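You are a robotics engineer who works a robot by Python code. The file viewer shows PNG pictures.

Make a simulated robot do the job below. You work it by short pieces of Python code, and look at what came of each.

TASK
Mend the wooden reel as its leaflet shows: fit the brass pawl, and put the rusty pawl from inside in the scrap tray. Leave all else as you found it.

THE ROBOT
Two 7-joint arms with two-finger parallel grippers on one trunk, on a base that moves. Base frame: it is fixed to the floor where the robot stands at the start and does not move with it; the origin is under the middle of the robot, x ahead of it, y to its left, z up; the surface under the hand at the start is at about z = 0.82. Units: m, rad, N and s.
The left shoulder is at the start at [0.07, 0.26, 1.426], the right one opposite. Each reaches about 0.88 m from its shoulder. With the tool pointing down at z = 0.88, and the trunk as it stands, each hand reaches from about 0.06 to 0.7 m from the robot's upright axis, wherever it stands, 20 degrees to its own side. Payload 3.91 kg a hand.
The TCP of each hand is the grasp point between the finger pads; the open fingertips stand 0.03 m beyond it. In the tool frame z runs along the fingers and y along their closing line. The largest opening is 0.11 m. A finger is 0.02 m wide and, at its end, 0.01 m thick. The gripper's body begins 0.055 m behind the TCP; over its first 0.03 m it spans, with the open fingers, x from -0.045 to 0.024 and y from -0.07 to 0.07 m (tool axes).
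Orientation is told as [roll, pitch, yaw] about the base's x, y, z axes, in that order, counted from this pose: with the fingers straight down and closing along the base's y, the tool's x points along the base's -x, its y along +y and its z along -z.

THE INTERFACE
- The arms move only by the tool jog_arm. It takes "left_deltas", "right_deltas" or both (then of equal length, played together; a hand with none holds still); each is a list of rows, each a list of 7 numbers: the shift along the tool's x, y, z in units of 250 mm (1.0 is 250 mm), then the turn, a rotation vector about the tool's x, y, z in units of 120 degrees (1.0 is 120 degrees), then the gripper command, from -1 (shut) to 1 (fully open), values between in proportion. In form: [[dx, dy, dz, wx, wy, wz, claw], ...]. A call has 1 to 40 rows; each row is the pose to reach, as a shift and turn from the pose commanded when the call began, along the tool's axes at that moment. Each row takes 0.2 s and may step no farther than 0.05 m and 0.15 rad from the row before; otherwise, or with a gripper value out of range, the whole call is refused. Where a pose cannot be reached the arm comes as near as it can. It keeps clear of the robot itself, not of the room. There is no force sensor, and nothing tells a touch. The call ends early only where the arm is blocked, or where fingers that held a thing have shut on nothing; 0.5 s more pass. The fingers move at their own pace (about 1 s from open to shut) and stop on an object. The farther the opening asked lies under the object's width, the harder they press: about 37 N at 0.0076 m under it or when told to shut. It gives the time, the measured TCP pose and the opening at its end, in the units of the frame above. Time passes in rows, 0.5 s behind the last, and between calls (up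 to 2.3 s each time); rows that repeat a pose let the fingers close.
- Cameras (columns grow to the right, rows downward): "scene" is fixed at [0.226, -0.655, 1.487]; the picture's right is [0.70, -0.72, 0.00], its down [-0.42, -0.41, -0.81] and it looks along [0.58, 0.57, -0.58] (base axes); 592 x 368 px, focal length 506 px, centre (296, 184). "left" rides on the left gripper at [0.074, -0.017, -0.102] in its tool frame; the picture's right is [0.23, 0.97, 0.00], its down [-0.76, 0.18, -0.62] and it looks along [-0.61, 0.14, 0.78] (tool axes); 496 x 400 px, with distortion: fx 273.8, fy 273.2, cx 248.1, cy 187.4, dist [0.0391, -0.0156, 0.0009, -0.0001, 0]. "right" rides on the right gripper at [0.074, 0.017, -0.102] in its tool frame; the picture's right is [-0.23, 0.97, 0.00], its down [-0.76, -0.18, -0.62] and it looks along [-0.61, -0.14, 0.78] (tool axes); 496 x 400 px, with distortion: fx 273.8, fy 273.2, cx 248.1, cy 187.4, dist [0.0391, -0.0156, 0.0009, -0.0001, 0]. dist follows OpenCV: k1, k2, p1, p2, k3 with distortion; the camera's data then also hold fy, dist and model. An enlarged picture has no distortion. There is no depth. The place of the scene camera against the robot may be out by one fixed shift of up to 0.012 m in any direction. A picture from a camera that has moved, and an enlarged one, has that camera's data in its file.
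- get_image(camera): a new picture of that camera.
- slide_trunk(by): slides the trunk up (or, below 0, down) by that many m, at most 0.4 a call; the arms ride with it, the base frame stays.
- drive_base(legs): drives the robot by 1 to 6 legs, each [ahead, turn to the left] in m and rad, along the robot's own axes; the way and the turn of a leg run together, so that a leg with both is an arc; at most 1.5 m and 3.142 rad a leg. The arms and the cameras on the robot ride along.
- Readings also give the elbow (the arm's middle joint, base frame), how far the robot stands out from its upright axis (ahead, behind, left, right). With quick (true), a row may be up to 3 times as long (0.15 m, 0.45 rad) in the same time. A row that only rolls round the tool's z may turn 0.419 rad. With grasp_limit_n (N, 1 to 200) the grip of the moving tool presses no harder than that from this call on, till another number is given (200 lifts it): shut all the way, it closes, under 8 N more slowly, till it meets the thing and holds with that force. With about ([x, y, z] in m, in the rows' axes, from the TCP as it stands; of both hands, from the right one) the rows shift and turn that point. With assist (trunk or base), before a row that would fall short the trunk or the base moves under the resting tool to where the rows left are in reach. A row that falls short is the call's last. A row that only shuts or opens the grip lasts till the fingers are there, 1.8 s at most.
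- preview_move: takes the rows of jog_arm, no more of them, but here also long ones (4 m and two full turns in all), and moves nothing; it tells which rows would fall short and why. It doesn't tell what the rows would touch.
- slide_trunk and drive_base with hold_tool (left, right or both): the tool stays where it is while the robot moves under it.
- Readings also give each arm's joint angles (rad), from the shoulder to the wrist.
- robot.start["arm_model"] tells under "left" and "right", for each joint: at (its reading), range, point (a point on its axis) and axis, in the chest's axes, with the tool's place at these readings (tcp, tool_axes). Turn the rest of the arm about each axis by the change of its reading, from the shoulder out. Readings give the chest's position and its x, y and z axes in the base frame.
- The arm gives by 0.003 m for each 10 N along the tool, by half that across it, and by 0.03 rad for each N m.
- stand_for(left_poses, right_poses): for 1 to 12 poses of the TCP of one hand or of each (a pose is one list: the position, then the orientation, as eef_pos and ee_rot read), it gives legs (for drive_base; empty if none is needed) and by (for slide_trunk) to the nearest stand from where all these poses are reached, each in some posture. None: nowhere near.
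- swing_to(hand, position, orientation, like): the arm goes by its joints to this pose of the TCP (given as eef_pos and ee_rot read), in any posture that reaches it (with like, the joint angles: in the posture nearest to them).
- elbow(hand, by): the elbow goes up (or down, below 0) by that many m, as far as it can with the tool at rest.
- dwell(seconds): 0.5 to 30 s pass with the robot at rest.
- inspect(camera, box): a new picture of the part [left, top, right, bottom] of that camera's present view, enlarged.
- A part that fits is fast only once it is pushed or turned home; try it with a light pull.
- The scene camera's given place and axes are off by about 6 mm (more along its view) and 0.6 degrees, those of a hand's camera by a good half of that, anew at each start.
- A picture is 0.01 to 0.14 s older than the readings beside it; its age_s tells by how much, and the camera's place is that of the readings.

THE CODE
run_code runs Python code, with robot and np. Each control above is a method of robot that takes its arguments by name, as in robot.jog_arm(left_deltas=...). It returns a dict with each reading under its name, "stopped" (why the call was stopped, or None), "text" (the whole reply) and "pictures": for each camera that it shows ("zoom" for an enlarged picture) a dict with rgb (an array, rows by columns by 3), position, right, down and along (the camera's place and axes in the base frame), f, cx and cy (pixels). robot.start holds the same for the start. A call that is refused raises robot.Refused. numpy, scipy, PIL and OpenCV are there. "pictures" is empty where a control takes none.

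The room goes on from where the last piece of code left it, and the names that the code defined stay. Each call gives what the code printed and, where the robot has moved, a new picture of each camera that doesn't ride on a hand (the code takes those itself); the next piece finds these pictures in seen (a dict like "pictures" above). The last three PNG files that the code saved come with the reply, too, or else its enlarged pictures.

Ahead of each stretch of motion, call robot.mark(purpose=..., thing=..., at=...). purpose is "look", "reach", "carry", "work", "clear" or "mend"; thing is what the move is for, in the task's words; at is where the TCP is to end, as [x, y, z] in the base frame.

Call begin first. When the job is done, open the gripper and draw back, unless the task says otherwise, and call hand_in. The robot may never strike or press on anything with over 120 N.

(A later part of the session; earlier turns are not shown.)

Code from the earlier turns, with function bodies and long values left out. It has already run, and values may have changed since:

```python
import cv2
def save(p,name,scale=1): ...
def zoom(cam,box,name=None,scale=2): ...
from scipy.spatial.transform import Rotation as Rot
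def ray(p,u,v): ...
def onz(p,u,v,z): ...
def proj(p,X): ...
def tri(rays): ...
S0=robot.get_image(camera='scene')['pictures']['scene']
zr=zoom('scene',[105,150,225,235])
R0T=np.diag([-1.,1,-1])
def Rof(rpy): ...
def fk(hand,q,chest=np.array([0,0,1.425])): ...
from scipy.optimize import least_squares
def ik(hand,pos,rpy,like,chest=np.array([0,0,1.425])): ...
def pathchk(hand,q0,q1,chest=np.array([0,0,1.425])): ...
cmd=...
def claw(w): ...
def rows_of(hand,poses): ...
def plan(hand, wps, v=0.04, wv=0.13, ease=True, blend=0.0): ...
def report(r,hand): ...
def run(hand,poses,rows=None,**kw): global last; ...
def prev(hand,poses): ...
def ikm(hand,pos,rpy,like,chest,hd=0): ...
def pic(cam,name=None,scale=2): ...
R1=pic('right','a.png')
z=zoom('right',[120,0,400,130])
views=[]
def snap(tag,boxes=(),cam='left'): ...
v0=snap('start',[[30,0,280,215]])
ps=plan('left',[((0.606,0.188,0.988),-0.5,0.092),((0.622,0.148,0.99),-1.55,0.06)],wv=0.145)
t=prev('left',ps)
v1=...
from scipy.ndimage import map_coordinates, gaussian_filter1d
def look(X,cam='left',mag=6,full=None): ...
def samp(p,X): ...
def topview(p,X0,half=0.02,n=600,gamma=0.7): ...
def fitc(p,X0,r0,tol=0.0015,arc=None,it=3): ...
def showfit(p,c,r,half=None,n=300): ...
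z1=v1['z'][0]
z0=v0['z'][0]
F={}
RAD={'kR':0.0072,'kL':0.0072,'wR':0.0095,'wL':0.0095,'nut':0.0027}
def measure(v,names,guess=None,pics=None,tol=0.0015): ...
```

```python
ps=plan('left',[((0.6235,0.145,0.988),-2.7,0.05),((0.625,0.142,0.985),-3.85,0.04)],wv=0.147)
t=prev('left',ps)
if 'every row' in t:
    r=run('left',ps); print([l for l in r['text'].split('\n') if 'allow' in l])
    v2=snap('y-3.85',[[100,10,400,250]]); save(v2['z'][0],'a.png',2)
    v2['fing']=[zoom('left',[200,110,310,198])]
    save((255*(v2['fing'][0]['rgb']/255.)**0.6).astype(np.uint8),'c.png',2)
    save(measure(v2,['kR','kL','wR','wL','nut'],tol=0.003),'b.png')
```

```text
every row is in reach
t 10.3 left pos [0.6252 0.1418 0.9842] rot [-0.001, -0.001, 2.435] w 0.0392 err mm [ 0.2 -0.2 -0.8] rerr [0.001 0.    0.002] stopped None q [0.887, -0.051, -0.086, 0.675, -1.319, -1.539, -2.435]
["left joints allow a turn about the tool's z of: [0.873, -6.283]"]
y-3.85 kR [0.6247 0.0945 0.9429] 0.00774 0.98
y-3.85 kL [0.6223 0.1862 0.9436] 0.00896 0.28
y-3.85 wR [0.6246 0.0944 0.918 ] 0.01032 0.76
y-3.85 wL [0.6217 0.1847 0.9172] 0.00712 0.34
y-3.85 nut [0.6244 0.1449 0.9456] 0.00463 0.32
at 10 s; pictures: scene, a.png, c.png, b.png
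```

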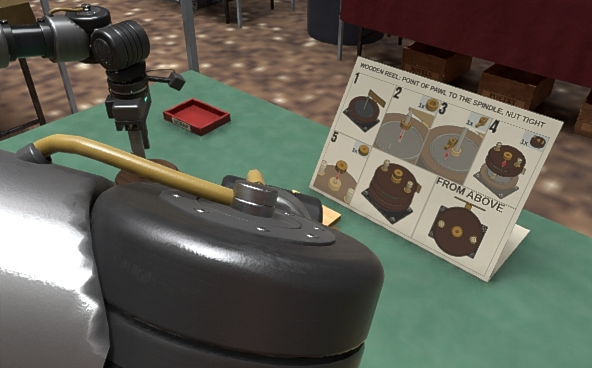

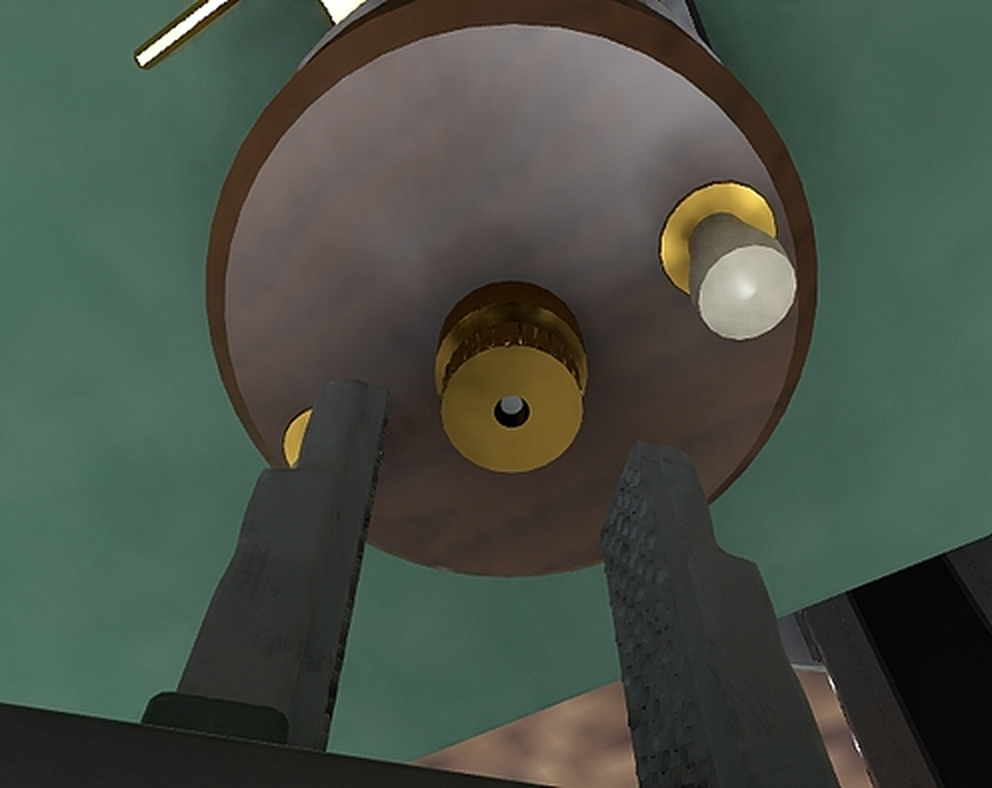

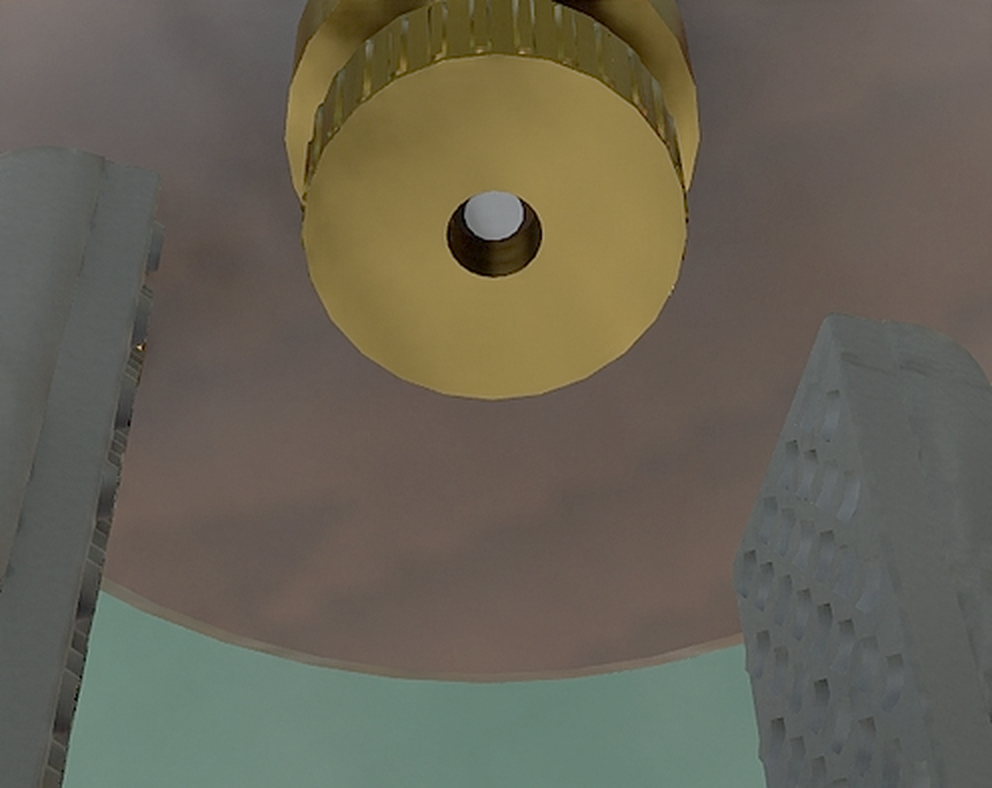

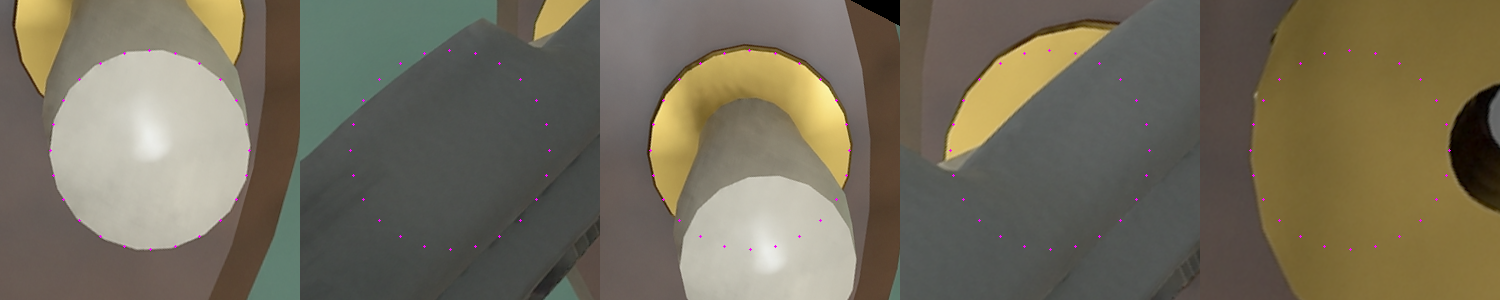

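```python
del v2['obs']['kL'],v2['obs']['wL']
measure(v2,['nut'],{'nut':onz(v2['z'][0],256,205.5,0.9456)})
def camR(p): return np.array([p['right'],p['down'],p['along']]).T
Ms=[Rof(v['rd']['left_ee_rot']).T@camR(v['full']) for v in views]
Mt=[Rof(v['rd']['left_ee_rot']).T@(v['full']['position']-np.array(v['rd']['left_eef_pos'])) for v in views]
print(np.array(Mt)); MR0=Rot.from_matrix(np.array(Ms)).mean().as_matrix(); Mt0=np.mean(Mt,0); print(MR0.T)
def nxy(p,X): q=camR(p).T@(X-p['position']); return q[:2]/q[2]
def pxy(p,u,v): return np.array([(u-p['cx'])/p['f'],(v-p['cy'])/p['f']])
def h2(u): return (u+0.5)/2-0.5
# pad corners: (sign y, sign x, width, xy)
FING=[(-1,1,0.0591,pxy(v1['fing'][0],h2(575),h2(180))),(1,1,0.0591,pxy(v1['fing'][1],h2(1469-992),h2(217))),(1,-1,0.0591,pxy(v1['fing'][1],h2(1329-992),h2(541))),
      (-1,1,0.0392,pxy(v2['fing'][0],h2(161),h2(172))),(1,1,0.0392,pxy(v2['fing'][0],h2(827),h2(313))),(1,-1,0.0392,pxy(v2['fing'][0],h2(733),h2(569))),
      (-1,1,0.1101,pxy(z0,h2(463),h2(416)))]
def bundle(vs,F,ties=(),verbose=True):
    names=sorted({n for v in vs for n in v.get('obs',{})})
    def unpack(x):
        MR=MR0@Rot.from_rotvec(x[3:6]).as_matrix(); Mt=Mt0+x[:3]
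        P={n:F[n]+x[9+4*i:12+4*i] for i,n in enumerate(names)}; rad={n:RAD.get(n,0)+x[12+4*i] for i,n in enumerate(names)}
        k=9+4*len(names); poses=[]
        for j,v in enumerate(vs):
            d=x[k+6*j:k+6*j+6]; pr=np.array(v['rd']['left_eef_pos']); Rr=Rof(v['rd']['left_ee_rot'])
            poses.append((pr+d[:3],Rot.from_rotvec(d[3:]).as_matrix()@Rr,d))
        return MR,Mt,P,rad,poses
    def f(x):
        MR,Mt,P,rad,poses=unpack(x); res=[x[:3]/0.003,x[3:6]/0.005,x[6:9]/0.0004]
        for sy,sx,w,xy in FING:
            q=MR.T@(np.array([sx*(0.01+x[6]),sy*(w/2+0.0003+x[7]),0.03+x[8]])-Mt); res.append((q[:2]/q[2]-xy)/0.001)
        for v,(p,Rm,d) in zip(vs,poses):
            res+= [d[:3]/0.0005,d[3:]/0.002]
            for n,(c,r,ql) in v.get('obs',{}).items():
                cp=p+Rm@Mt; q=(Rm@MR).T@(P[n]-cp); s=0.0005 if ql>0.7 else 0.0015
                res.append((q[:2]/q[2]-nxy(v['full'],c))/s)
                if r>0: res.append([(rad[n]-r*(cp[2]-P[n][2])/(v['full']['position'][2]-c[2]))/0.00008])
        for t in ties: res.append(np.atleast_1d(t(P))/0.0001)
        return np.concatenate(res)
    s=least_squares(f,np.zeros(9+4*len(names)+6*len(vs)),x_scale=1e-3)
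    MR,Mt,P,rad,poses=unpack(s.x); sd=np.sqrt(np.diag(np.linalg.pinv(s.jac.T@s.jac)))
    if verbose:
        print('cost',2*s.cost,len(s.fun)-len(s.x),'mount',(s.x[:9]*1000).round(2),(sd[:9]*1000).round(2))
        for i,n in enumerate(names): print(n,P[n],round(rad[n],5),(sd[9+4*i:12+4*i]*1000).round(2))
    for v,(p,Rm,d) in zip(vs,poses):
        v['pose']=(p,Rm)
        if verbose: print(v['tag'],'vs reading',(d*1000).round(1),'vs cmd',((p-v['cmd']['p'])*1000).round(1),(Rot.from_matrix(Rm@v['cmd']['R'].T).as_rotvec()*1000).round(1))
    return MR,Mt,P,rad
ties=[lambda P:(P['kR']+P['kL'])[:2]/2-P['nut'][:2],lambda P:P['kR'][2]-P['kL'][2],lambda P:P['wR'][2]-P['wL'][2],lambda P:(P['kR']-P['wR'])[:2],lambda P:(P['kL']-P['wL'])[:2]]
MR,Mt,P,rad=bundle(views,F,ties)
def fix(p,v):
    pp,Rm=v.get('pose') or (np.array(v['rd']['left_eef_pos']),Rof(v['rd']['left_ee_rot']))
    C=Rm@MR; q=dict(p); q.update(position=pp+Rm@Mt,right=C[:,0],down=C[:,1],along=C[:,2]); return q
# heights of nut / hub from the first scene enlargement, anchored at the nut's hole
o,d=ray(zr,h2(415),h2(117)); X=P['nut']; sh=X-(o+d*((X-o)@d)); print('scene shift',sh)
zr2=dict(zr);zr2['position']=zr['position']+sh
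im=cv2.resize(zr['rgb'],None,fx=6,fy=6,interpolation=cv2.INTER_CUBIC); im=(255*(im/255.)**0.6).astype(np.uint8)
dd=-d[:2]/np.linalg.norm(d[:2])
for r_,zs,col in [(0.0123,np.arange(0,0.0141,0.002),(255,0,255)),(0.0145,np.arange(0.012,0.0301,0.002),(0,255,255))]:
    for dz in zs:
        u,v=(proj(zr2,X+np.r_[dd*r_,-dz])+0.5)*6; cv2.circle(im,(int(u),int(v)),2,col,-1); cv2.putText(im,str(int(round(dz*1000))),(int(u)+8,int(v)+4),0,0.45,col,1)
save(im[200:820,950:1600],'a.png',1.5)
print(fitc(fix(v2['fing'][0],v2),P['nut'],0.012))
```

```text
y-3.85 nut [0.6245 0.1373 0.9456] 0.00305 0.98
[[ 0.0746 -0.0181 -0.1024]
 [ 0.0743 -0.0173 -0.1008]
 [ 0.0748 -0.0166 -0.1025]]
[[ 0.2273  0.9738  0.0004]
 [-0.7605  0.1777 -0.6246]
 [-0.6083  0.1417  0.7809]]
cost 21.46130945267424 38 mount [ 2.26 -1.72  1.1   3.19 -4.31 -0.49 -0.3   0.54 -0.02] [0.54 0.4  0.71 3.14 2.47 1.7  0.09 0.14 0.4 ]
kL [0.6223 0.1847 0.9373] 0.00797 [0.33 0.31 0.75]
kR [0.6264 0.0951 0.9373] 0.00796 [0.36 0.48 0.75]
nut [0.6243 0.14   0.9361] 0.00323 [0.32 0.34 0.75]
wL [0.6223 0.1848 0.9115] 0.01065 [0.33 0.32 0.89]
wR [0.6264 0.0951 0.9115] 0.01067 [0.36 0.48 0.88]
start vs reading [-0.2 -0.7  0.2 -0.6 -0.7 -1.5] vs cmd [ 0.5 -0.3 -0.1] [-0.6  1.3 -2.5]
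y-1.55 vs reading [ 0.4  0.5 -0.4  1.1  0.2  1.6] vs cmd [ 0.7  0.2 -0.4] [ 4.1  0.3 -2.4]
y-3.85 vs reading [-0.2  0.2  0.2 -0.2 -0.  -0.6] vs cmd [ 0.  -0.  -0.6] [1.2 0.1 1.2]
scene shift [ 0.0097 -0.0039  0.0012]
(array([0.6243, 0.14  , 0.9361]), np.float64(0.01291144256245227), np.float64(0.9666666666666667))
at 10 s; pictures: a.png
```

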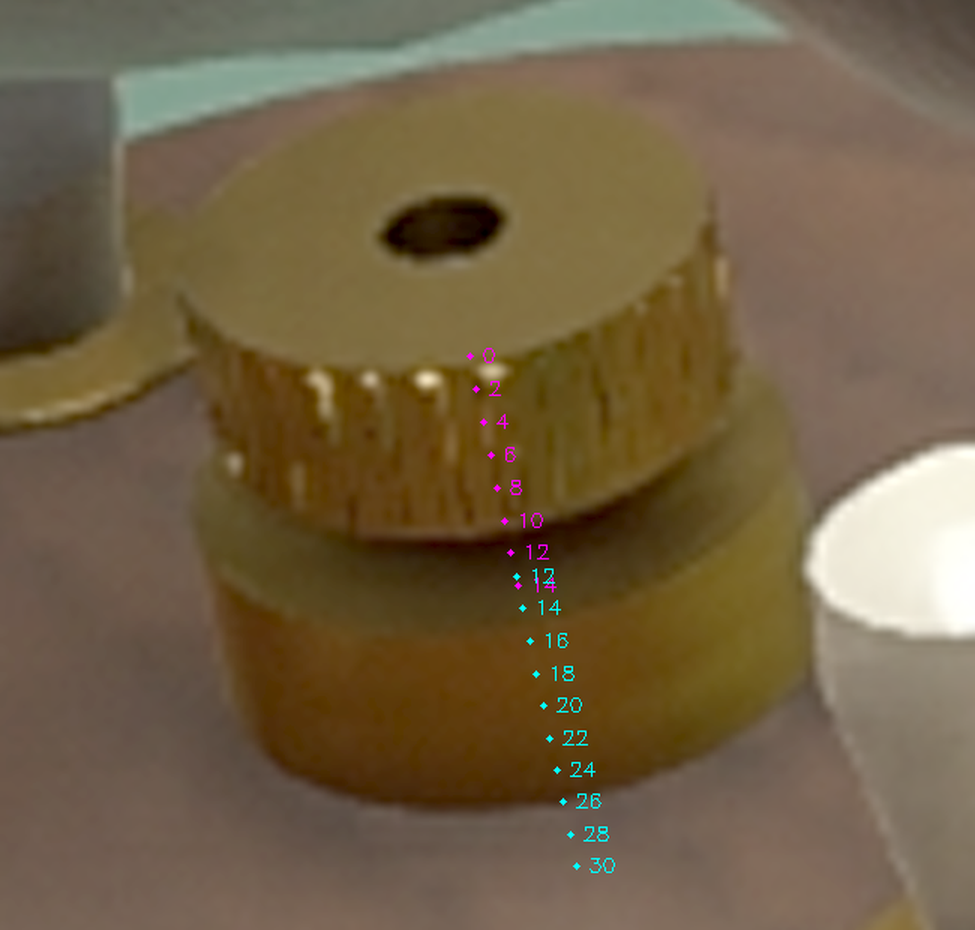

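```python
F.update(P); RAD.update(rad)
AX=np.array([0.624,0.140])
ps=plan('left',[((AX[0],AX[1],0.9565),-4.25,0.038)],v=0.01)
t=prev('left',ps)
def grip(ps,w,n=1): return ps+[(ps[-1][0],ps[-1][1],w)]*n
def here(h='left'): return (cmd[h]['p'].copy(),cmd[h]['R'].copy(),cmd[h]['w'])
def allow(r): print([l for l in r['text'].split('\n') if 'allow' in l])
if 'every row' in t:
    robot.mark(purpose='reach',thing='nut of the reel',at=[AX[0],AX[1],0.9565])
    r=run('left',grip(ps,0.0)); allow(r)
    v3=snap('grip',[[100,10,400,250],[200,110,310,198]]); save(v3['z'][0],'a.png',2); save((255*(v3['z'][1]['rgb']/255.)**0.6).astype(np.uint8),'c.png',2)
    print(fitc(fix(v3['z'][1],v3),F['nut'],RAD['nut']))
```

```text
every row is in reach
t 12.2 left pos [0.6256 0.1399 0.9559] rot [-0.001, 0.0, 2.031] w 0.025 err mm [ 1.6 -0.1 -0.6] rerr [ 0.    -0.001 -0.002] stopped None q [0.89, -0.014, -0.276, 0.618, -1.204, -1.353, -2.869]
["left joints allow a turn about the tool's z of: [1.571, -6.283]"]
(array([0.6264, 0.1389, 0.9361]), np.float64(0.003196664215107674), np.float64(0.9833333333333333))
at 12 s; pictures: scene, a.png, c.png
```

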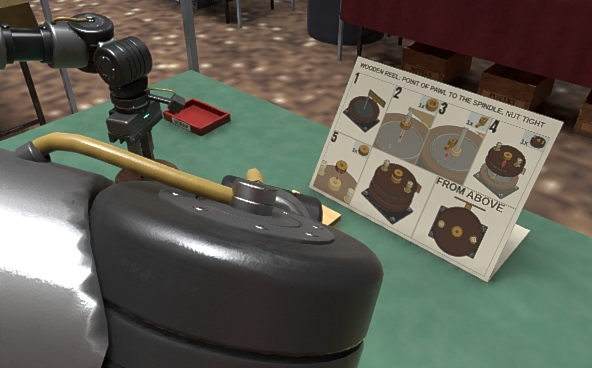

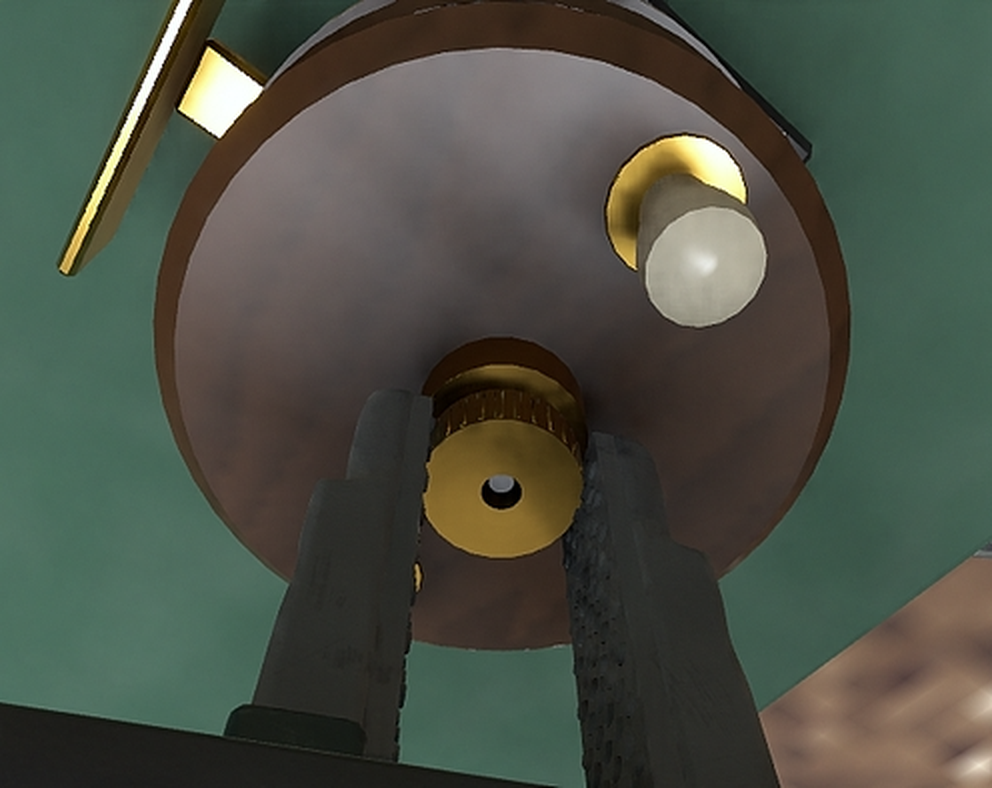

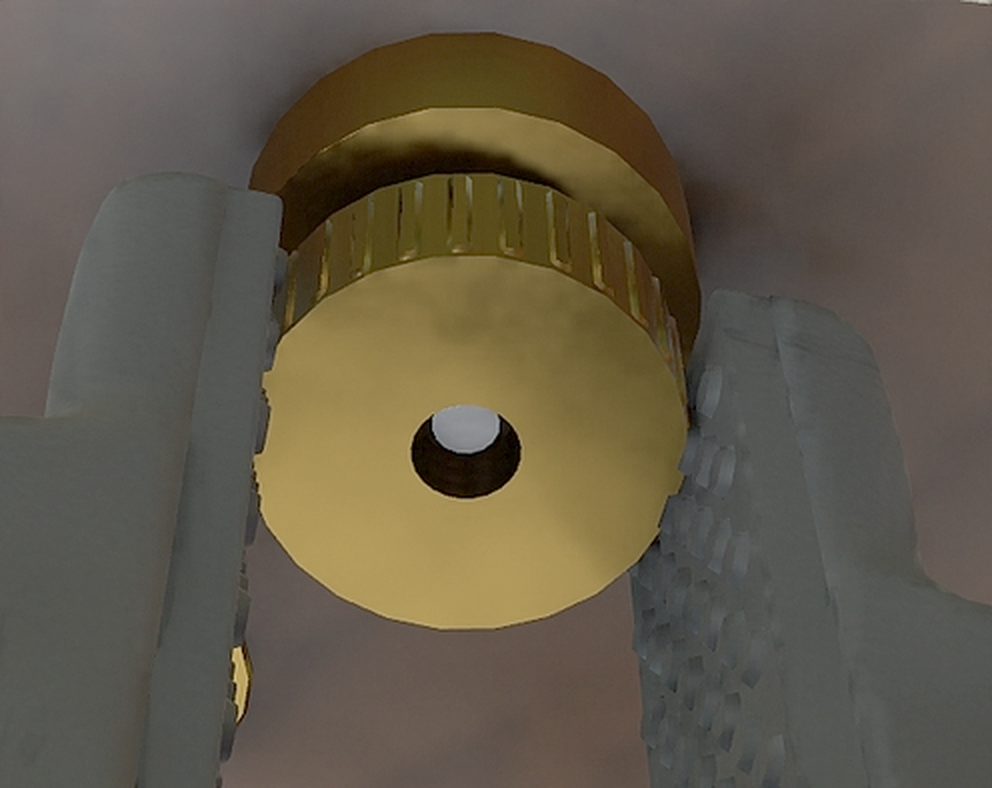

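```python
def tooldev(p):
    # picture with camera placed in a level frame that rides with the tool (x ahead, y left, z up, origin TCP)
    C=R0T@MR; q=dict(p); q.update(position=R0T@Mt,right=C[:,0],down=C[:,1],along=C[:,2]); return q
def byradius(p,c,r,rt): return p['position']+(c-p['position'])*rt/r
def nutstate(v,rise=0):
    p=tooldev(v['z'][1]); c,r,q=fitc(p,[0,0,-0.0204],0.0129,tol=0.002); n=byradius(p,c,r,0.01291)
    p0=tooldev(v['z'][0]); c2,r2,q2=fitc(p0,[0,0,-0.046-rise],0.0565,tol=0.002)
    c3,r3,q3=fitc(p,[0,0,-0.046-rise],0.015,tol=0.002,arc=(125,235))
    print('nut',(c*1000).round(2),round(r*1000,2),q,'->',(n*1000).round(2),'| spool',(c2*1000).round(2),round(r2*1000,2),round(q2,2),'| hub foot',(c3*1000).round(2),round(r3*1000,2),round(q3,2))
nutstate(v3)
yaw=-4.25
def screw(dyaw,dz,step=0.35,w=None,xy=None):
    global yaw
    n=int(np.ceil(abs(dyaw)/step))+1; st=np.ones(n); st[0]=st[-1]=0.5; t=np.cumsum(st)/st.sum()
    p0=cmd['left']['p']; d=np.r_[(0,0) if xy is None else np.array(xy)-p0[:2],dz]
    return [(p0+d*x,Rof([0,0,yaw+dyaw*x]),cmd['left']['w'] if w is None else w) for x in t]
ps=screw(np.pi,0.0015); t=prev('left',ps)
if 'every row' in t:
    robot.mark(purpose='work',thing='nut of the reel',at=ps[-1][0].tolist())
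    r=run('left',ps); yaw+=np.pi; allow(r)
    v4=snap('half',[[100,10,400,250],[200,110,310,198]]); save(v4['z'][0],'a.png',2); save((255*(v4['z'][1]['rgb']/255.)**0.6).astype(np.uint8),'c.png',2)
    nutstate(v4,0.0015)
```

```text
nut [ -0.91  -0.12 -20.4 ] 12.91 0.7833333333333333 -> [ -0.93  -0.12 -20.37] | spool [ -1.02  -0.13 -46.  ] 57.68 0.73 | hub foot [ -0.84  -0.08 -46.  ] 14.91 1.0
left hand would fall short: row 10 (row 10: joint 3, 7 at its end (1 is at the shoulder); short by 0.001 m and 1.553 rad; another posture of the arm reaches the last pose; with assist the robot looks for a place from which the rows are in reach)
at 12 s; pictures: scene
```

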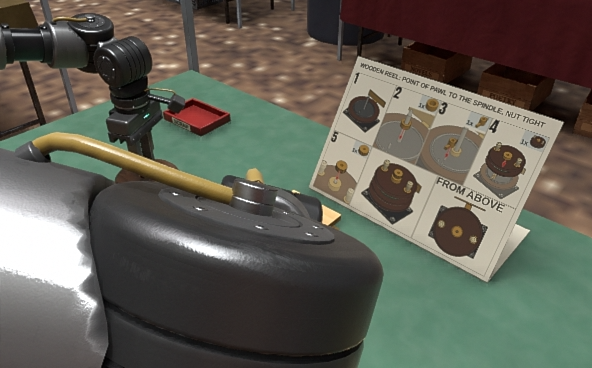

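```python
def rows_of(hand,poses):
    c=cmd[hand]; out=[]; pv=np.zeros(3)
    for p,Rm,w in poses:
        rv=Rot.from_matrix(c['R'].T@Rm).as_rotvec(); a=np.linalg.norm(rv)
        ax=rv/a if a>1e-7 else (pv/np.linalg.norm(pv) if np.linalg.norm(pv)>1e-7 else np.zeros(3))
        rv=min([ax*(a+2*np.pi*k) for k in range(-2,3)],key=lambda x:np.linalg.norm(x-pv)); pv=rv
        out.append([float(round(x,7)) for x in np.r_[c['R'].T@(p-c['p'])/0.25,rv/np.radians(120),claw(w)]])
    return out
ps=screw(np.pi,0.0015); t=prev('left',ps)
if 'every row' in t:
    robot.mark(purpose='work',thing='nut of the reel',at=ps[-1][0].tolist())
    r=run('left',ps); yaw+=np.pi; allow(r)
    v4=snap('half',[[100,10,400,250],[200,110,310,198]]); save(v4['z'][0],'a.png',2); save((255*(v4['z'][1]['rgb']/255.)**0.6).astype(np.uint8),'c.png',2)
    nutstate(v4,0.0015)
```

```text
every row is in reach
t 14.6 left pos [0.6243 0.1389 0.9575] rot [0.001, -0.001, -1.102] w 0.0249 err mm [ 0.3 -1.1 -0.5] rerr [-0.    -0.001  0.006] stopped None q [0.646, -0.129, -0.161, 1.021, -0.038, -1.676, -0.859]
["left joints allow a turn about the tool's z of: [4.712, -3.142]"]
nut [ -0.98  -0.15 -20.4 ] 12.88 0.7333333333333333 -> [ -0.82  -0.11 -20.66] | spool [ -0.61  -0.02 -47.5 ] 58.04 0.62 | hub foot [ -0.41   0.03 -47.5 ] 14.99 1.0
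at 15 s; pictures: scene, a.png, c.png
```

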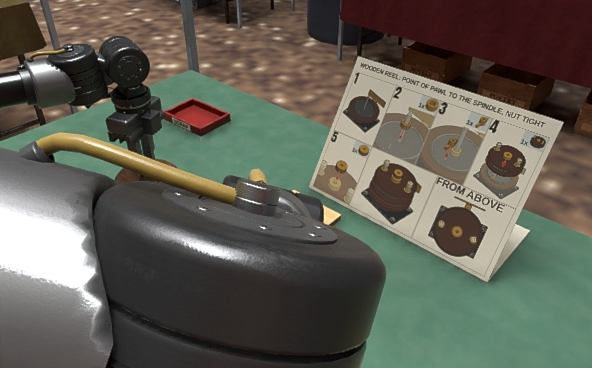

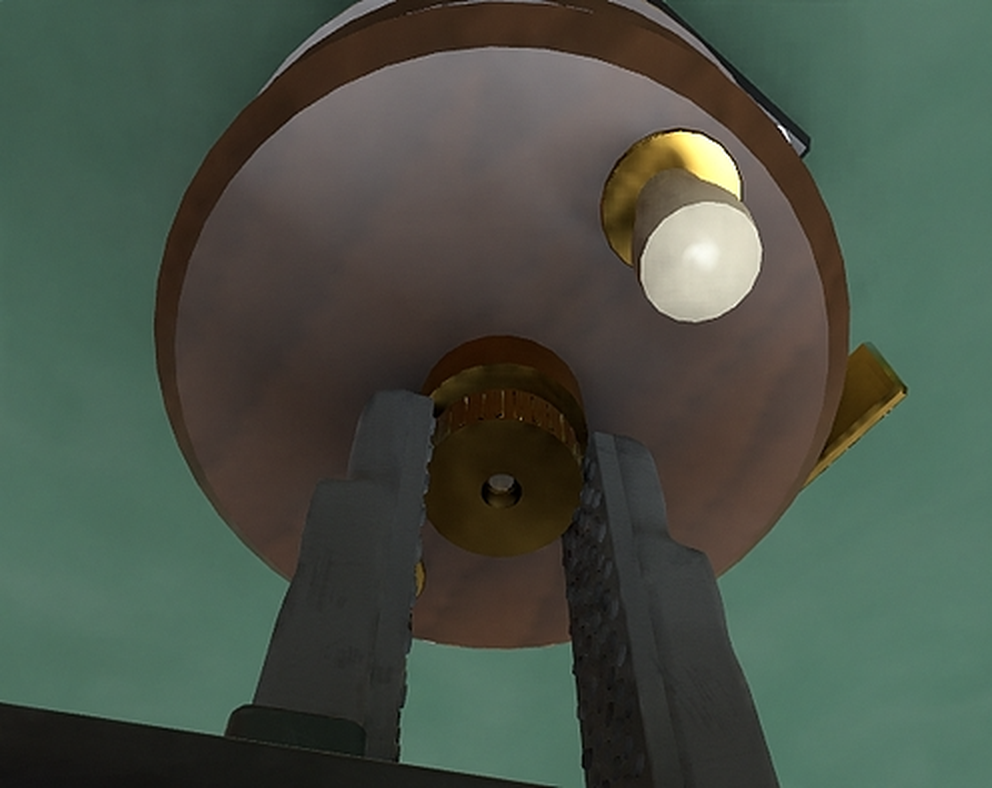

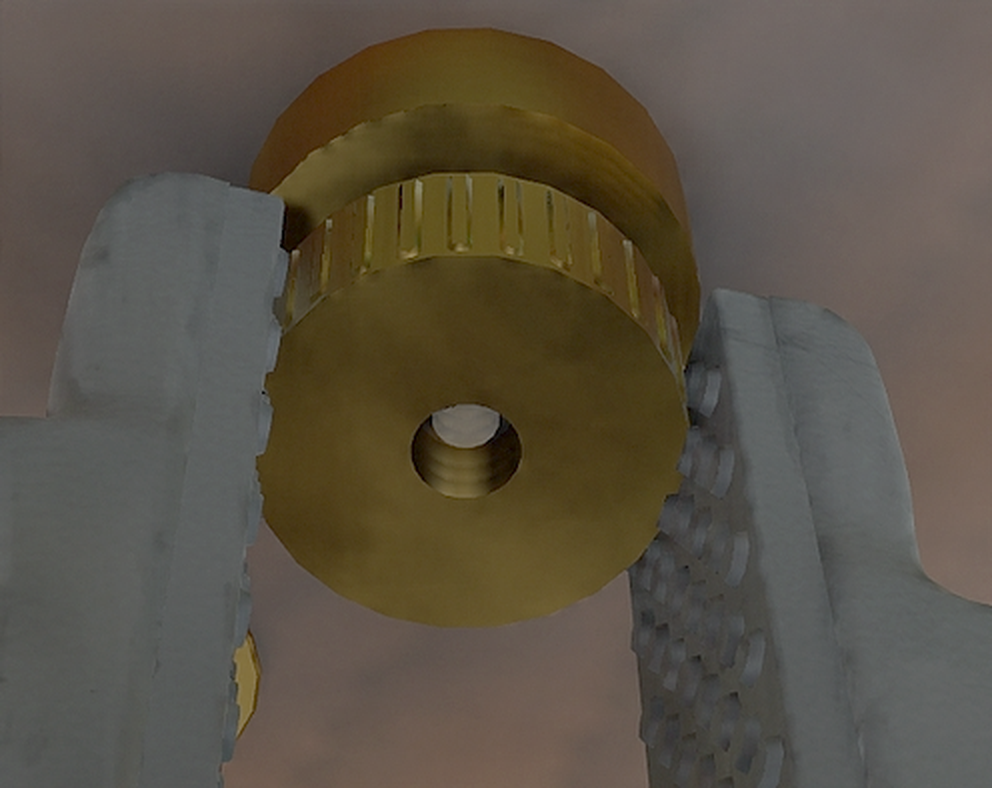

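```python
def rise(v,guess=0):
    p=tooldev(v['z'][1]); c,r,q=fitc(p,[-0.0009,0,-0.0204],0.0129,tol=0.002); ch,rh,qh=fitc(p,c,0.00323,tol=0.001)
    p2=tooldev(v['z'][2]) if len(v['z'])>2 else p
    c3,r3,q3=fitc(p2,[c[0],c[1],-0.046-guess],0.015,tol=0.0015,arc=(125,235))
    o=p['position']; s=np.linalg.norm((ch-o)[:2])/np.linalg.norm((c3-o)[:2]); z=(o+(c3-o)*s)[2]
    print(v['tag'],'nut in hand',(ch*1000).round(2),round(r*1000,2),'nut top over spool mm',round((ch[2]-z)*1000,2),'hub r',round(r3*s*1000,2),round(q3,2))
    return ch[2]-z
NB=[[100,10,400,250],[200,110,310,198],[200,90,310,178]]
def shownut(v): save(np.hstack([v['z'][0]['rgb'],(255*(v['z'][1]['rgb']/255.)**0.6).astype(np.uint8)]),'a.png',1.5)
rise(v3);rise(v4)
ps=screw(3.0,0.0012); t=prev('left',ps)
if 'every row' in t:
    r=run('left',ps); yaw+=3.0; allow(r)
    v5=snap('1turn',NB); shownut(v5); rise(v5,0.0014)
```

```text
grip nut in hand [ -0.93  -0.15 -20.4 ] 12.91 nut top over spool mm 25.4 hub r 14.89 1.0
half nut in hand [ -0.96  -0.15 -20.4 ] 12.88 nut top over spool mm 26.01 hub r 14.89 1.0
every row is in reach
t 17.0 left pos [0.6237 0.14   0.9568] rot [-0.001, -0.003, 1.897] w 0.0249 err mm [-0.3  0.  -2.4] rerr [0.003 0.    0.005] stopped None q [0.827, -0.298, -0.08, 0.653, 1.189, -1.417, 0.988]
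["left joints allow a turn about the tool's z of: [6.283, -0.175]"]
1turn nut in hand [ -1.02  -0.16 -20.4 ] 12.89 nut top over spool mm 26.58 hub r 14.87 1.0
at 17 s; pictures: scene, a.png
```

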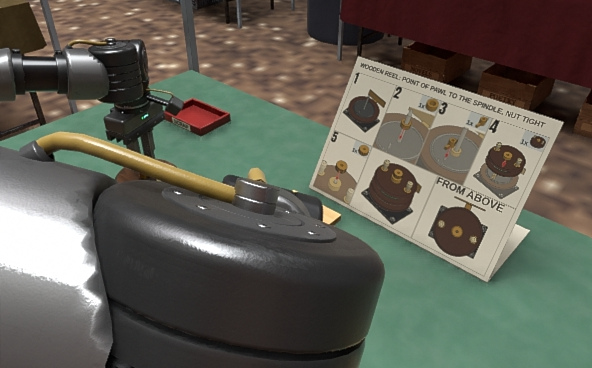

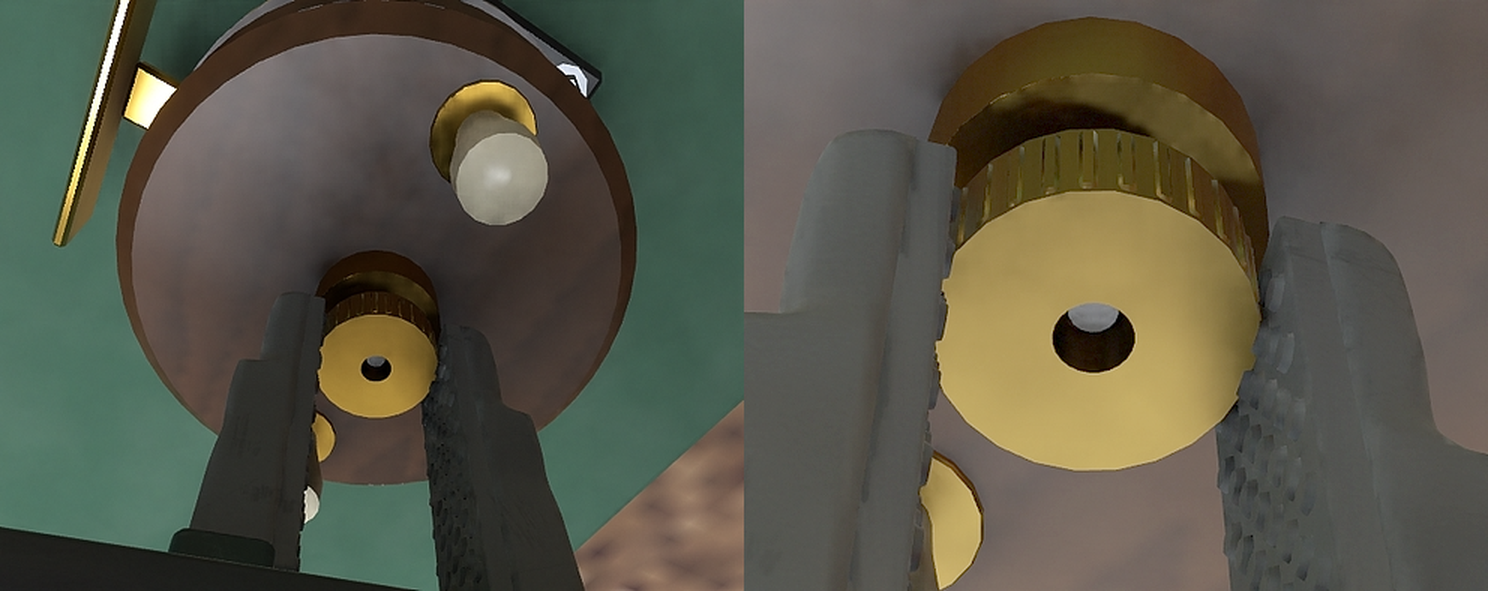

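```python
def roll(p0,p1,y0,y1,w,step=0.4):
    n=int(np.ceil(abs(y1-y0)/step))+1; st=np.ones(n); st[0]=st[-1]=0.5; t=np.cumsum(st)/st.sum()
    p0=np.array(p0);p1=np.array(p1)
    return [(p0+(p1-p0)*x,Rof([0,0,y0+(y1-y0)*x]),w) for x in t]
def stroke(zg,ya,yb,dz,wo=0.036):
    p0,R_,_=here(); pg=np.r_[AX,zg]
    ps=[(p0,R_,wo)]+roll(p0,pg,yaw,ya,wo); ps=grip(ps,0.0)
    return ps+roll(pg,pg+[0,0,dz],ya,yb,0.0)
ps=stroke(0.9577,-4.25,1.89,0.0028); print(len(ps)); t=prev('left',ps)
if 'every row' in t:
    robot.mark(purpose='work',thing='nut of the reel',at=ps[-1][0].tolist())
    r=run('left',ps); yaw=1.89; allow(r)
    v6=snap('2turn',NB); shownut(v6); rise(v6,0.0026)
```

```text
36
every row is in reach
t 25.7 left pos [0.6239 0.1409 0.9579] rot [-0.002, 0.0, 1.895] w 0.0247 err mm [-0.1  0.9 -2.6] rerr [ 0.001 -0.002  0.005] stopped None q [0.826, -0.295, -0.091, 0.66, 1.189, -1.429, 0.99]
["left joints allow a turn about the tool's z of: [6.283, -0.175]"]
2turn nut in hand [ -1.17  -0.26 -20.4 ] 12.82 nut top over spool mm 27.41 hub r 14.78 1.0
at 26 s; pictures: scene, a.png
```

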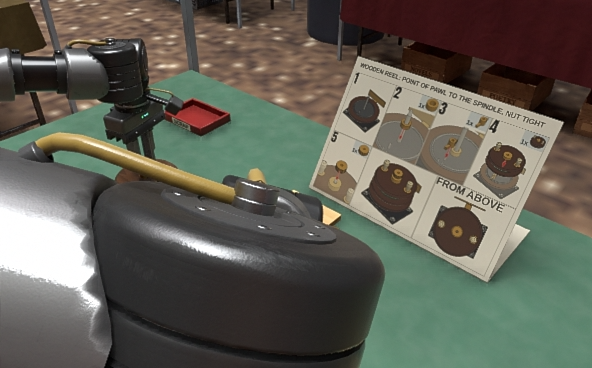

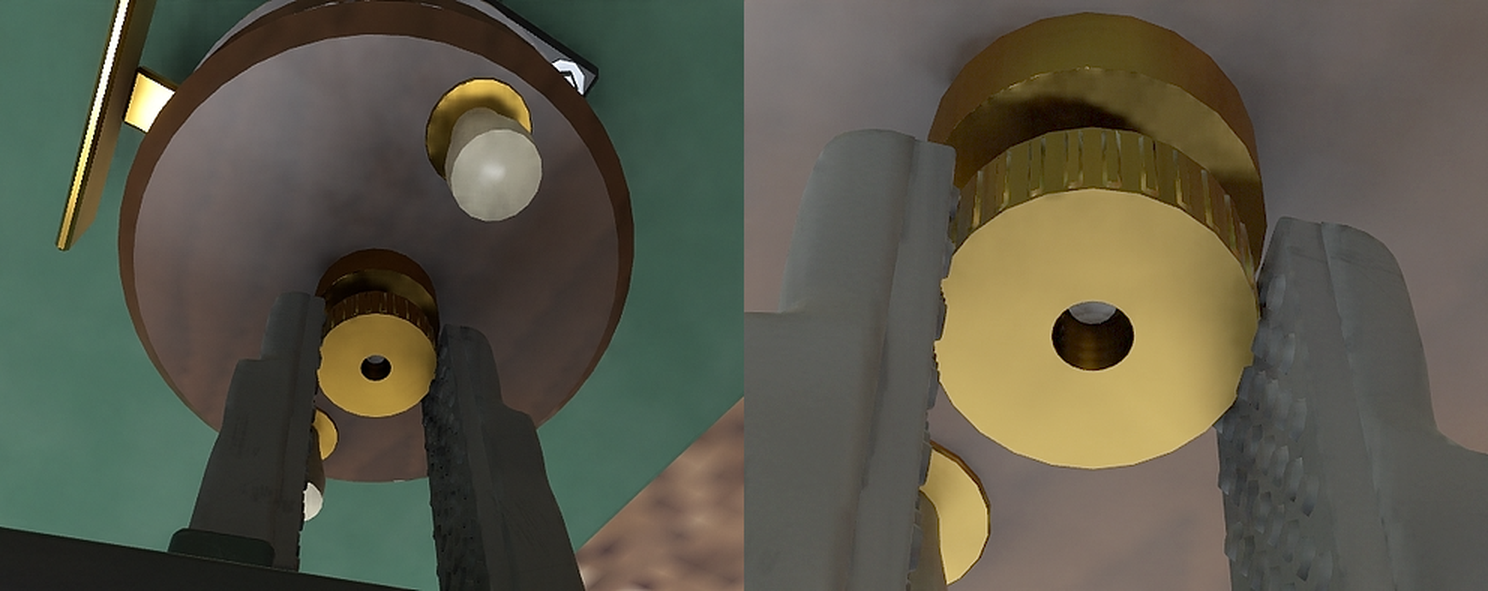

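```python
ps=stroke(0.9585,-4.25,1.89,0.0026); t=prev('left',ps)
if 'every row' in t:
    robot.mark(purpose='work',thing='nut of the reel',at=ps[-1][0].tolist())
    r=run('left',ps); yaw=1.89
    v7=snap('3turn',NB); shownut(v7); rise(v7,0.0034)
```

```text
every row is in reach
t 34.4 left pos [0.624  0.1407 0.9578] rot [0.003, 0.001, 1.893] w 0.0244 err mm [ 0.   0.7 -3.3] rerr [-0.002  0.003  0.003] stopped None q [0.827, -0.295, -0.082, 0.66, 1.196, -1.428, 0.977]
3turn nut in hand [ -0.21  -0.08 -20.4 ] 12.96 nut top over spool mm 28.55 hub r 14.88 1.0
at 34 s; pictures: scene, a.png
```

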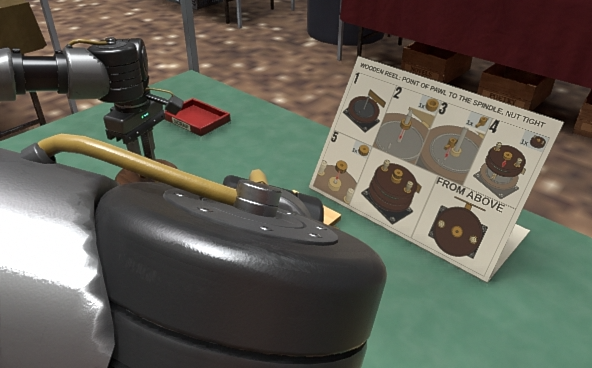

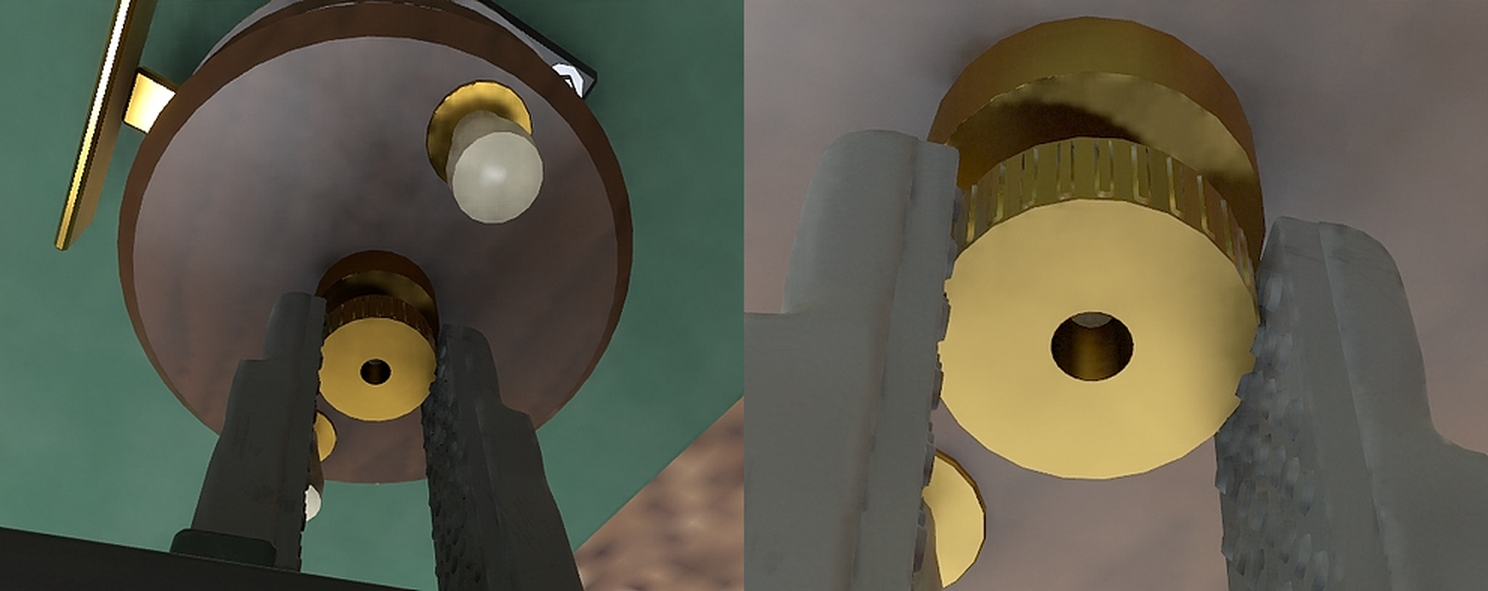

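```python
ps=stroke(0.9596,-4.25,1.89,0.0026); t=prev('left',ps)
if 'every row' in t:
    robot.mark(purpose='work',thing='nut of the reel',at=ps[-1][0].tolist())
    r=run('left',ps); yaw=1.89
    v8=snap('4turn',NB); shownut(v8); rise(v8,0.0046)
```

```text
every row is in reach
t 43.0 left pos [0.6239 0.1392 0.9603] rot [-0.002, -0.001, 1.896] w 0.0245 err mm [-0.1 -0.8 -1.9] rerr [ 0.002 -0.002  0.006] stopped None q [0.822, -0.291, -0.098, 0.672, 1.199, -1.436, 0.983]
4turn nut in hand [ -0.36  -0.11 -20.4 ] 12.94 nut top over spool mm 29.54 hub r 14.88 1.0
at 43 s; pictures: scene, a.png
```

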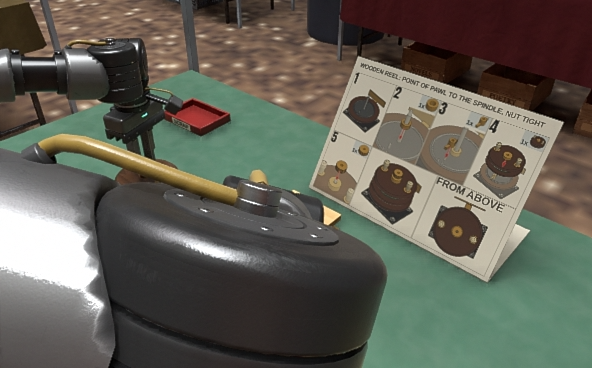

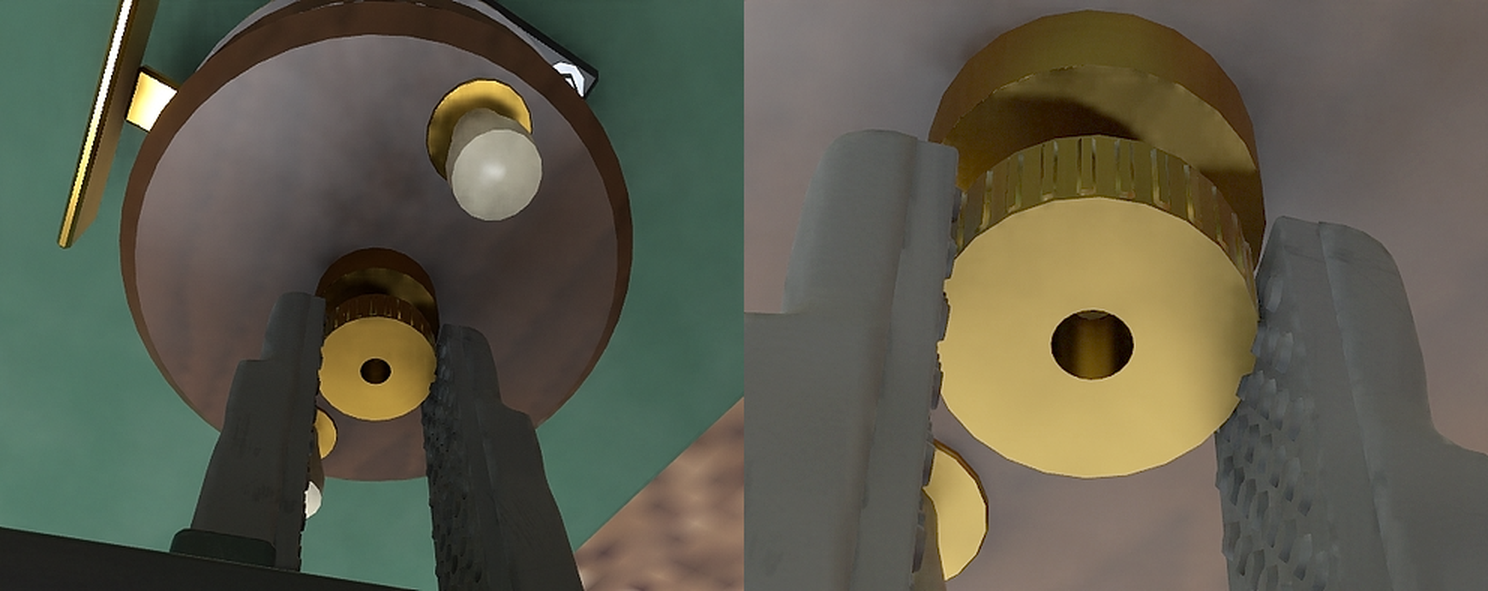

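```python
h=0.02954; nturn=4
for k in range(2):
    ps=stroke(0.9565+h-0.0254,-4.25,1.89,0.003); t=prev('left',ps)
    if 'every row' not in t: break
    robot.mark(purpose='work',thing='nut of the reel',at=ps[-1][0].tolist())
    r=run('left',ps); yaw=1.89; nturn+=1
    v=snap('%dturn'%nturn,NB); shownut(v); h2_=rise(v,h-0.0254+0.0015); d=h2_-h; h=h2_
    if r['stopped'] or not 0.0006<d<0.0015: break
```

```text
every row is in reach
t 51.8 left pos [0.6235 0.1402 0.9631] rot [0.002, 0.0, 1.888] w 0.025 err mm [-0.5  0.2 -0.5] rerr [-0.001  0.002 -0.002] stopped None q [0.82, -0.283, -0.126, 0.679, 1.192, -1.468, 0.993]
5turn nut in hand [ -1.8   -0.18 -20.4 ] 12.85 nut top over spool mm 31.44 hub r 14.71 1.0
at 52 s; pictures: scene, a.png
```

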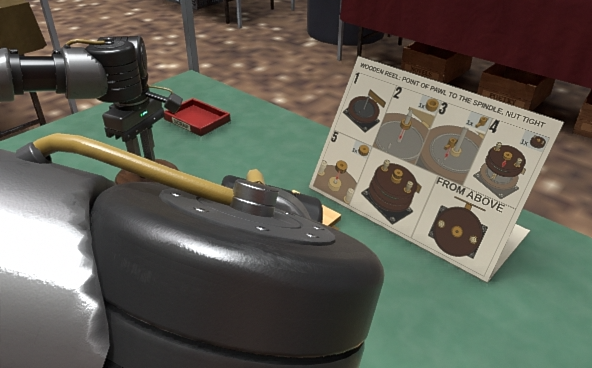

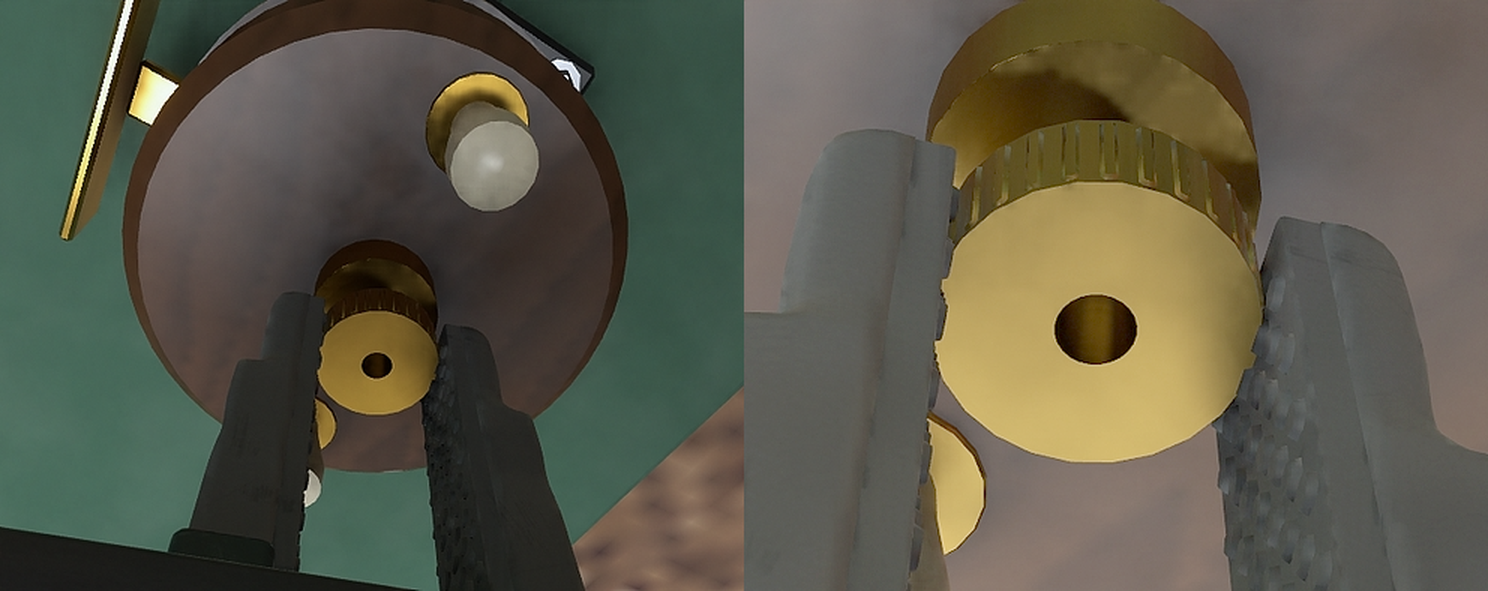

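```python
NUTP=np.array([0.555,0.305])
robot.mark(purpose='carry',thing='nut of the reel',at=[NUTP[0],NUTP[1],0.855])
r=run('left',plan('left',[((AX[0],AX[1],0.9705),None,None)],v=0.004))
v9=snap('lift',[NB[0],NB[1],[200,80,310,168]]); shownut(v9); rise(v9,0.0135)
```

```text
t 52.9 left pos [0.6237 0.1391 0.97  ] rot [0.0, 0.0, 1.89] w 0.025 err mm [-0.3 -0.9 -0.5] rerr [0. 0. 0.] stopped None q [0.808, -0.264, -0.192, 0.716, 1.171, -1.529, 1.04]
lift nut in hand [ -1.79  -0.18 -20.4 ] 12.85 nut top over spool mm 37.47 hub r 14.11 0.47
at 53 s; pictures: scene, a.png
```

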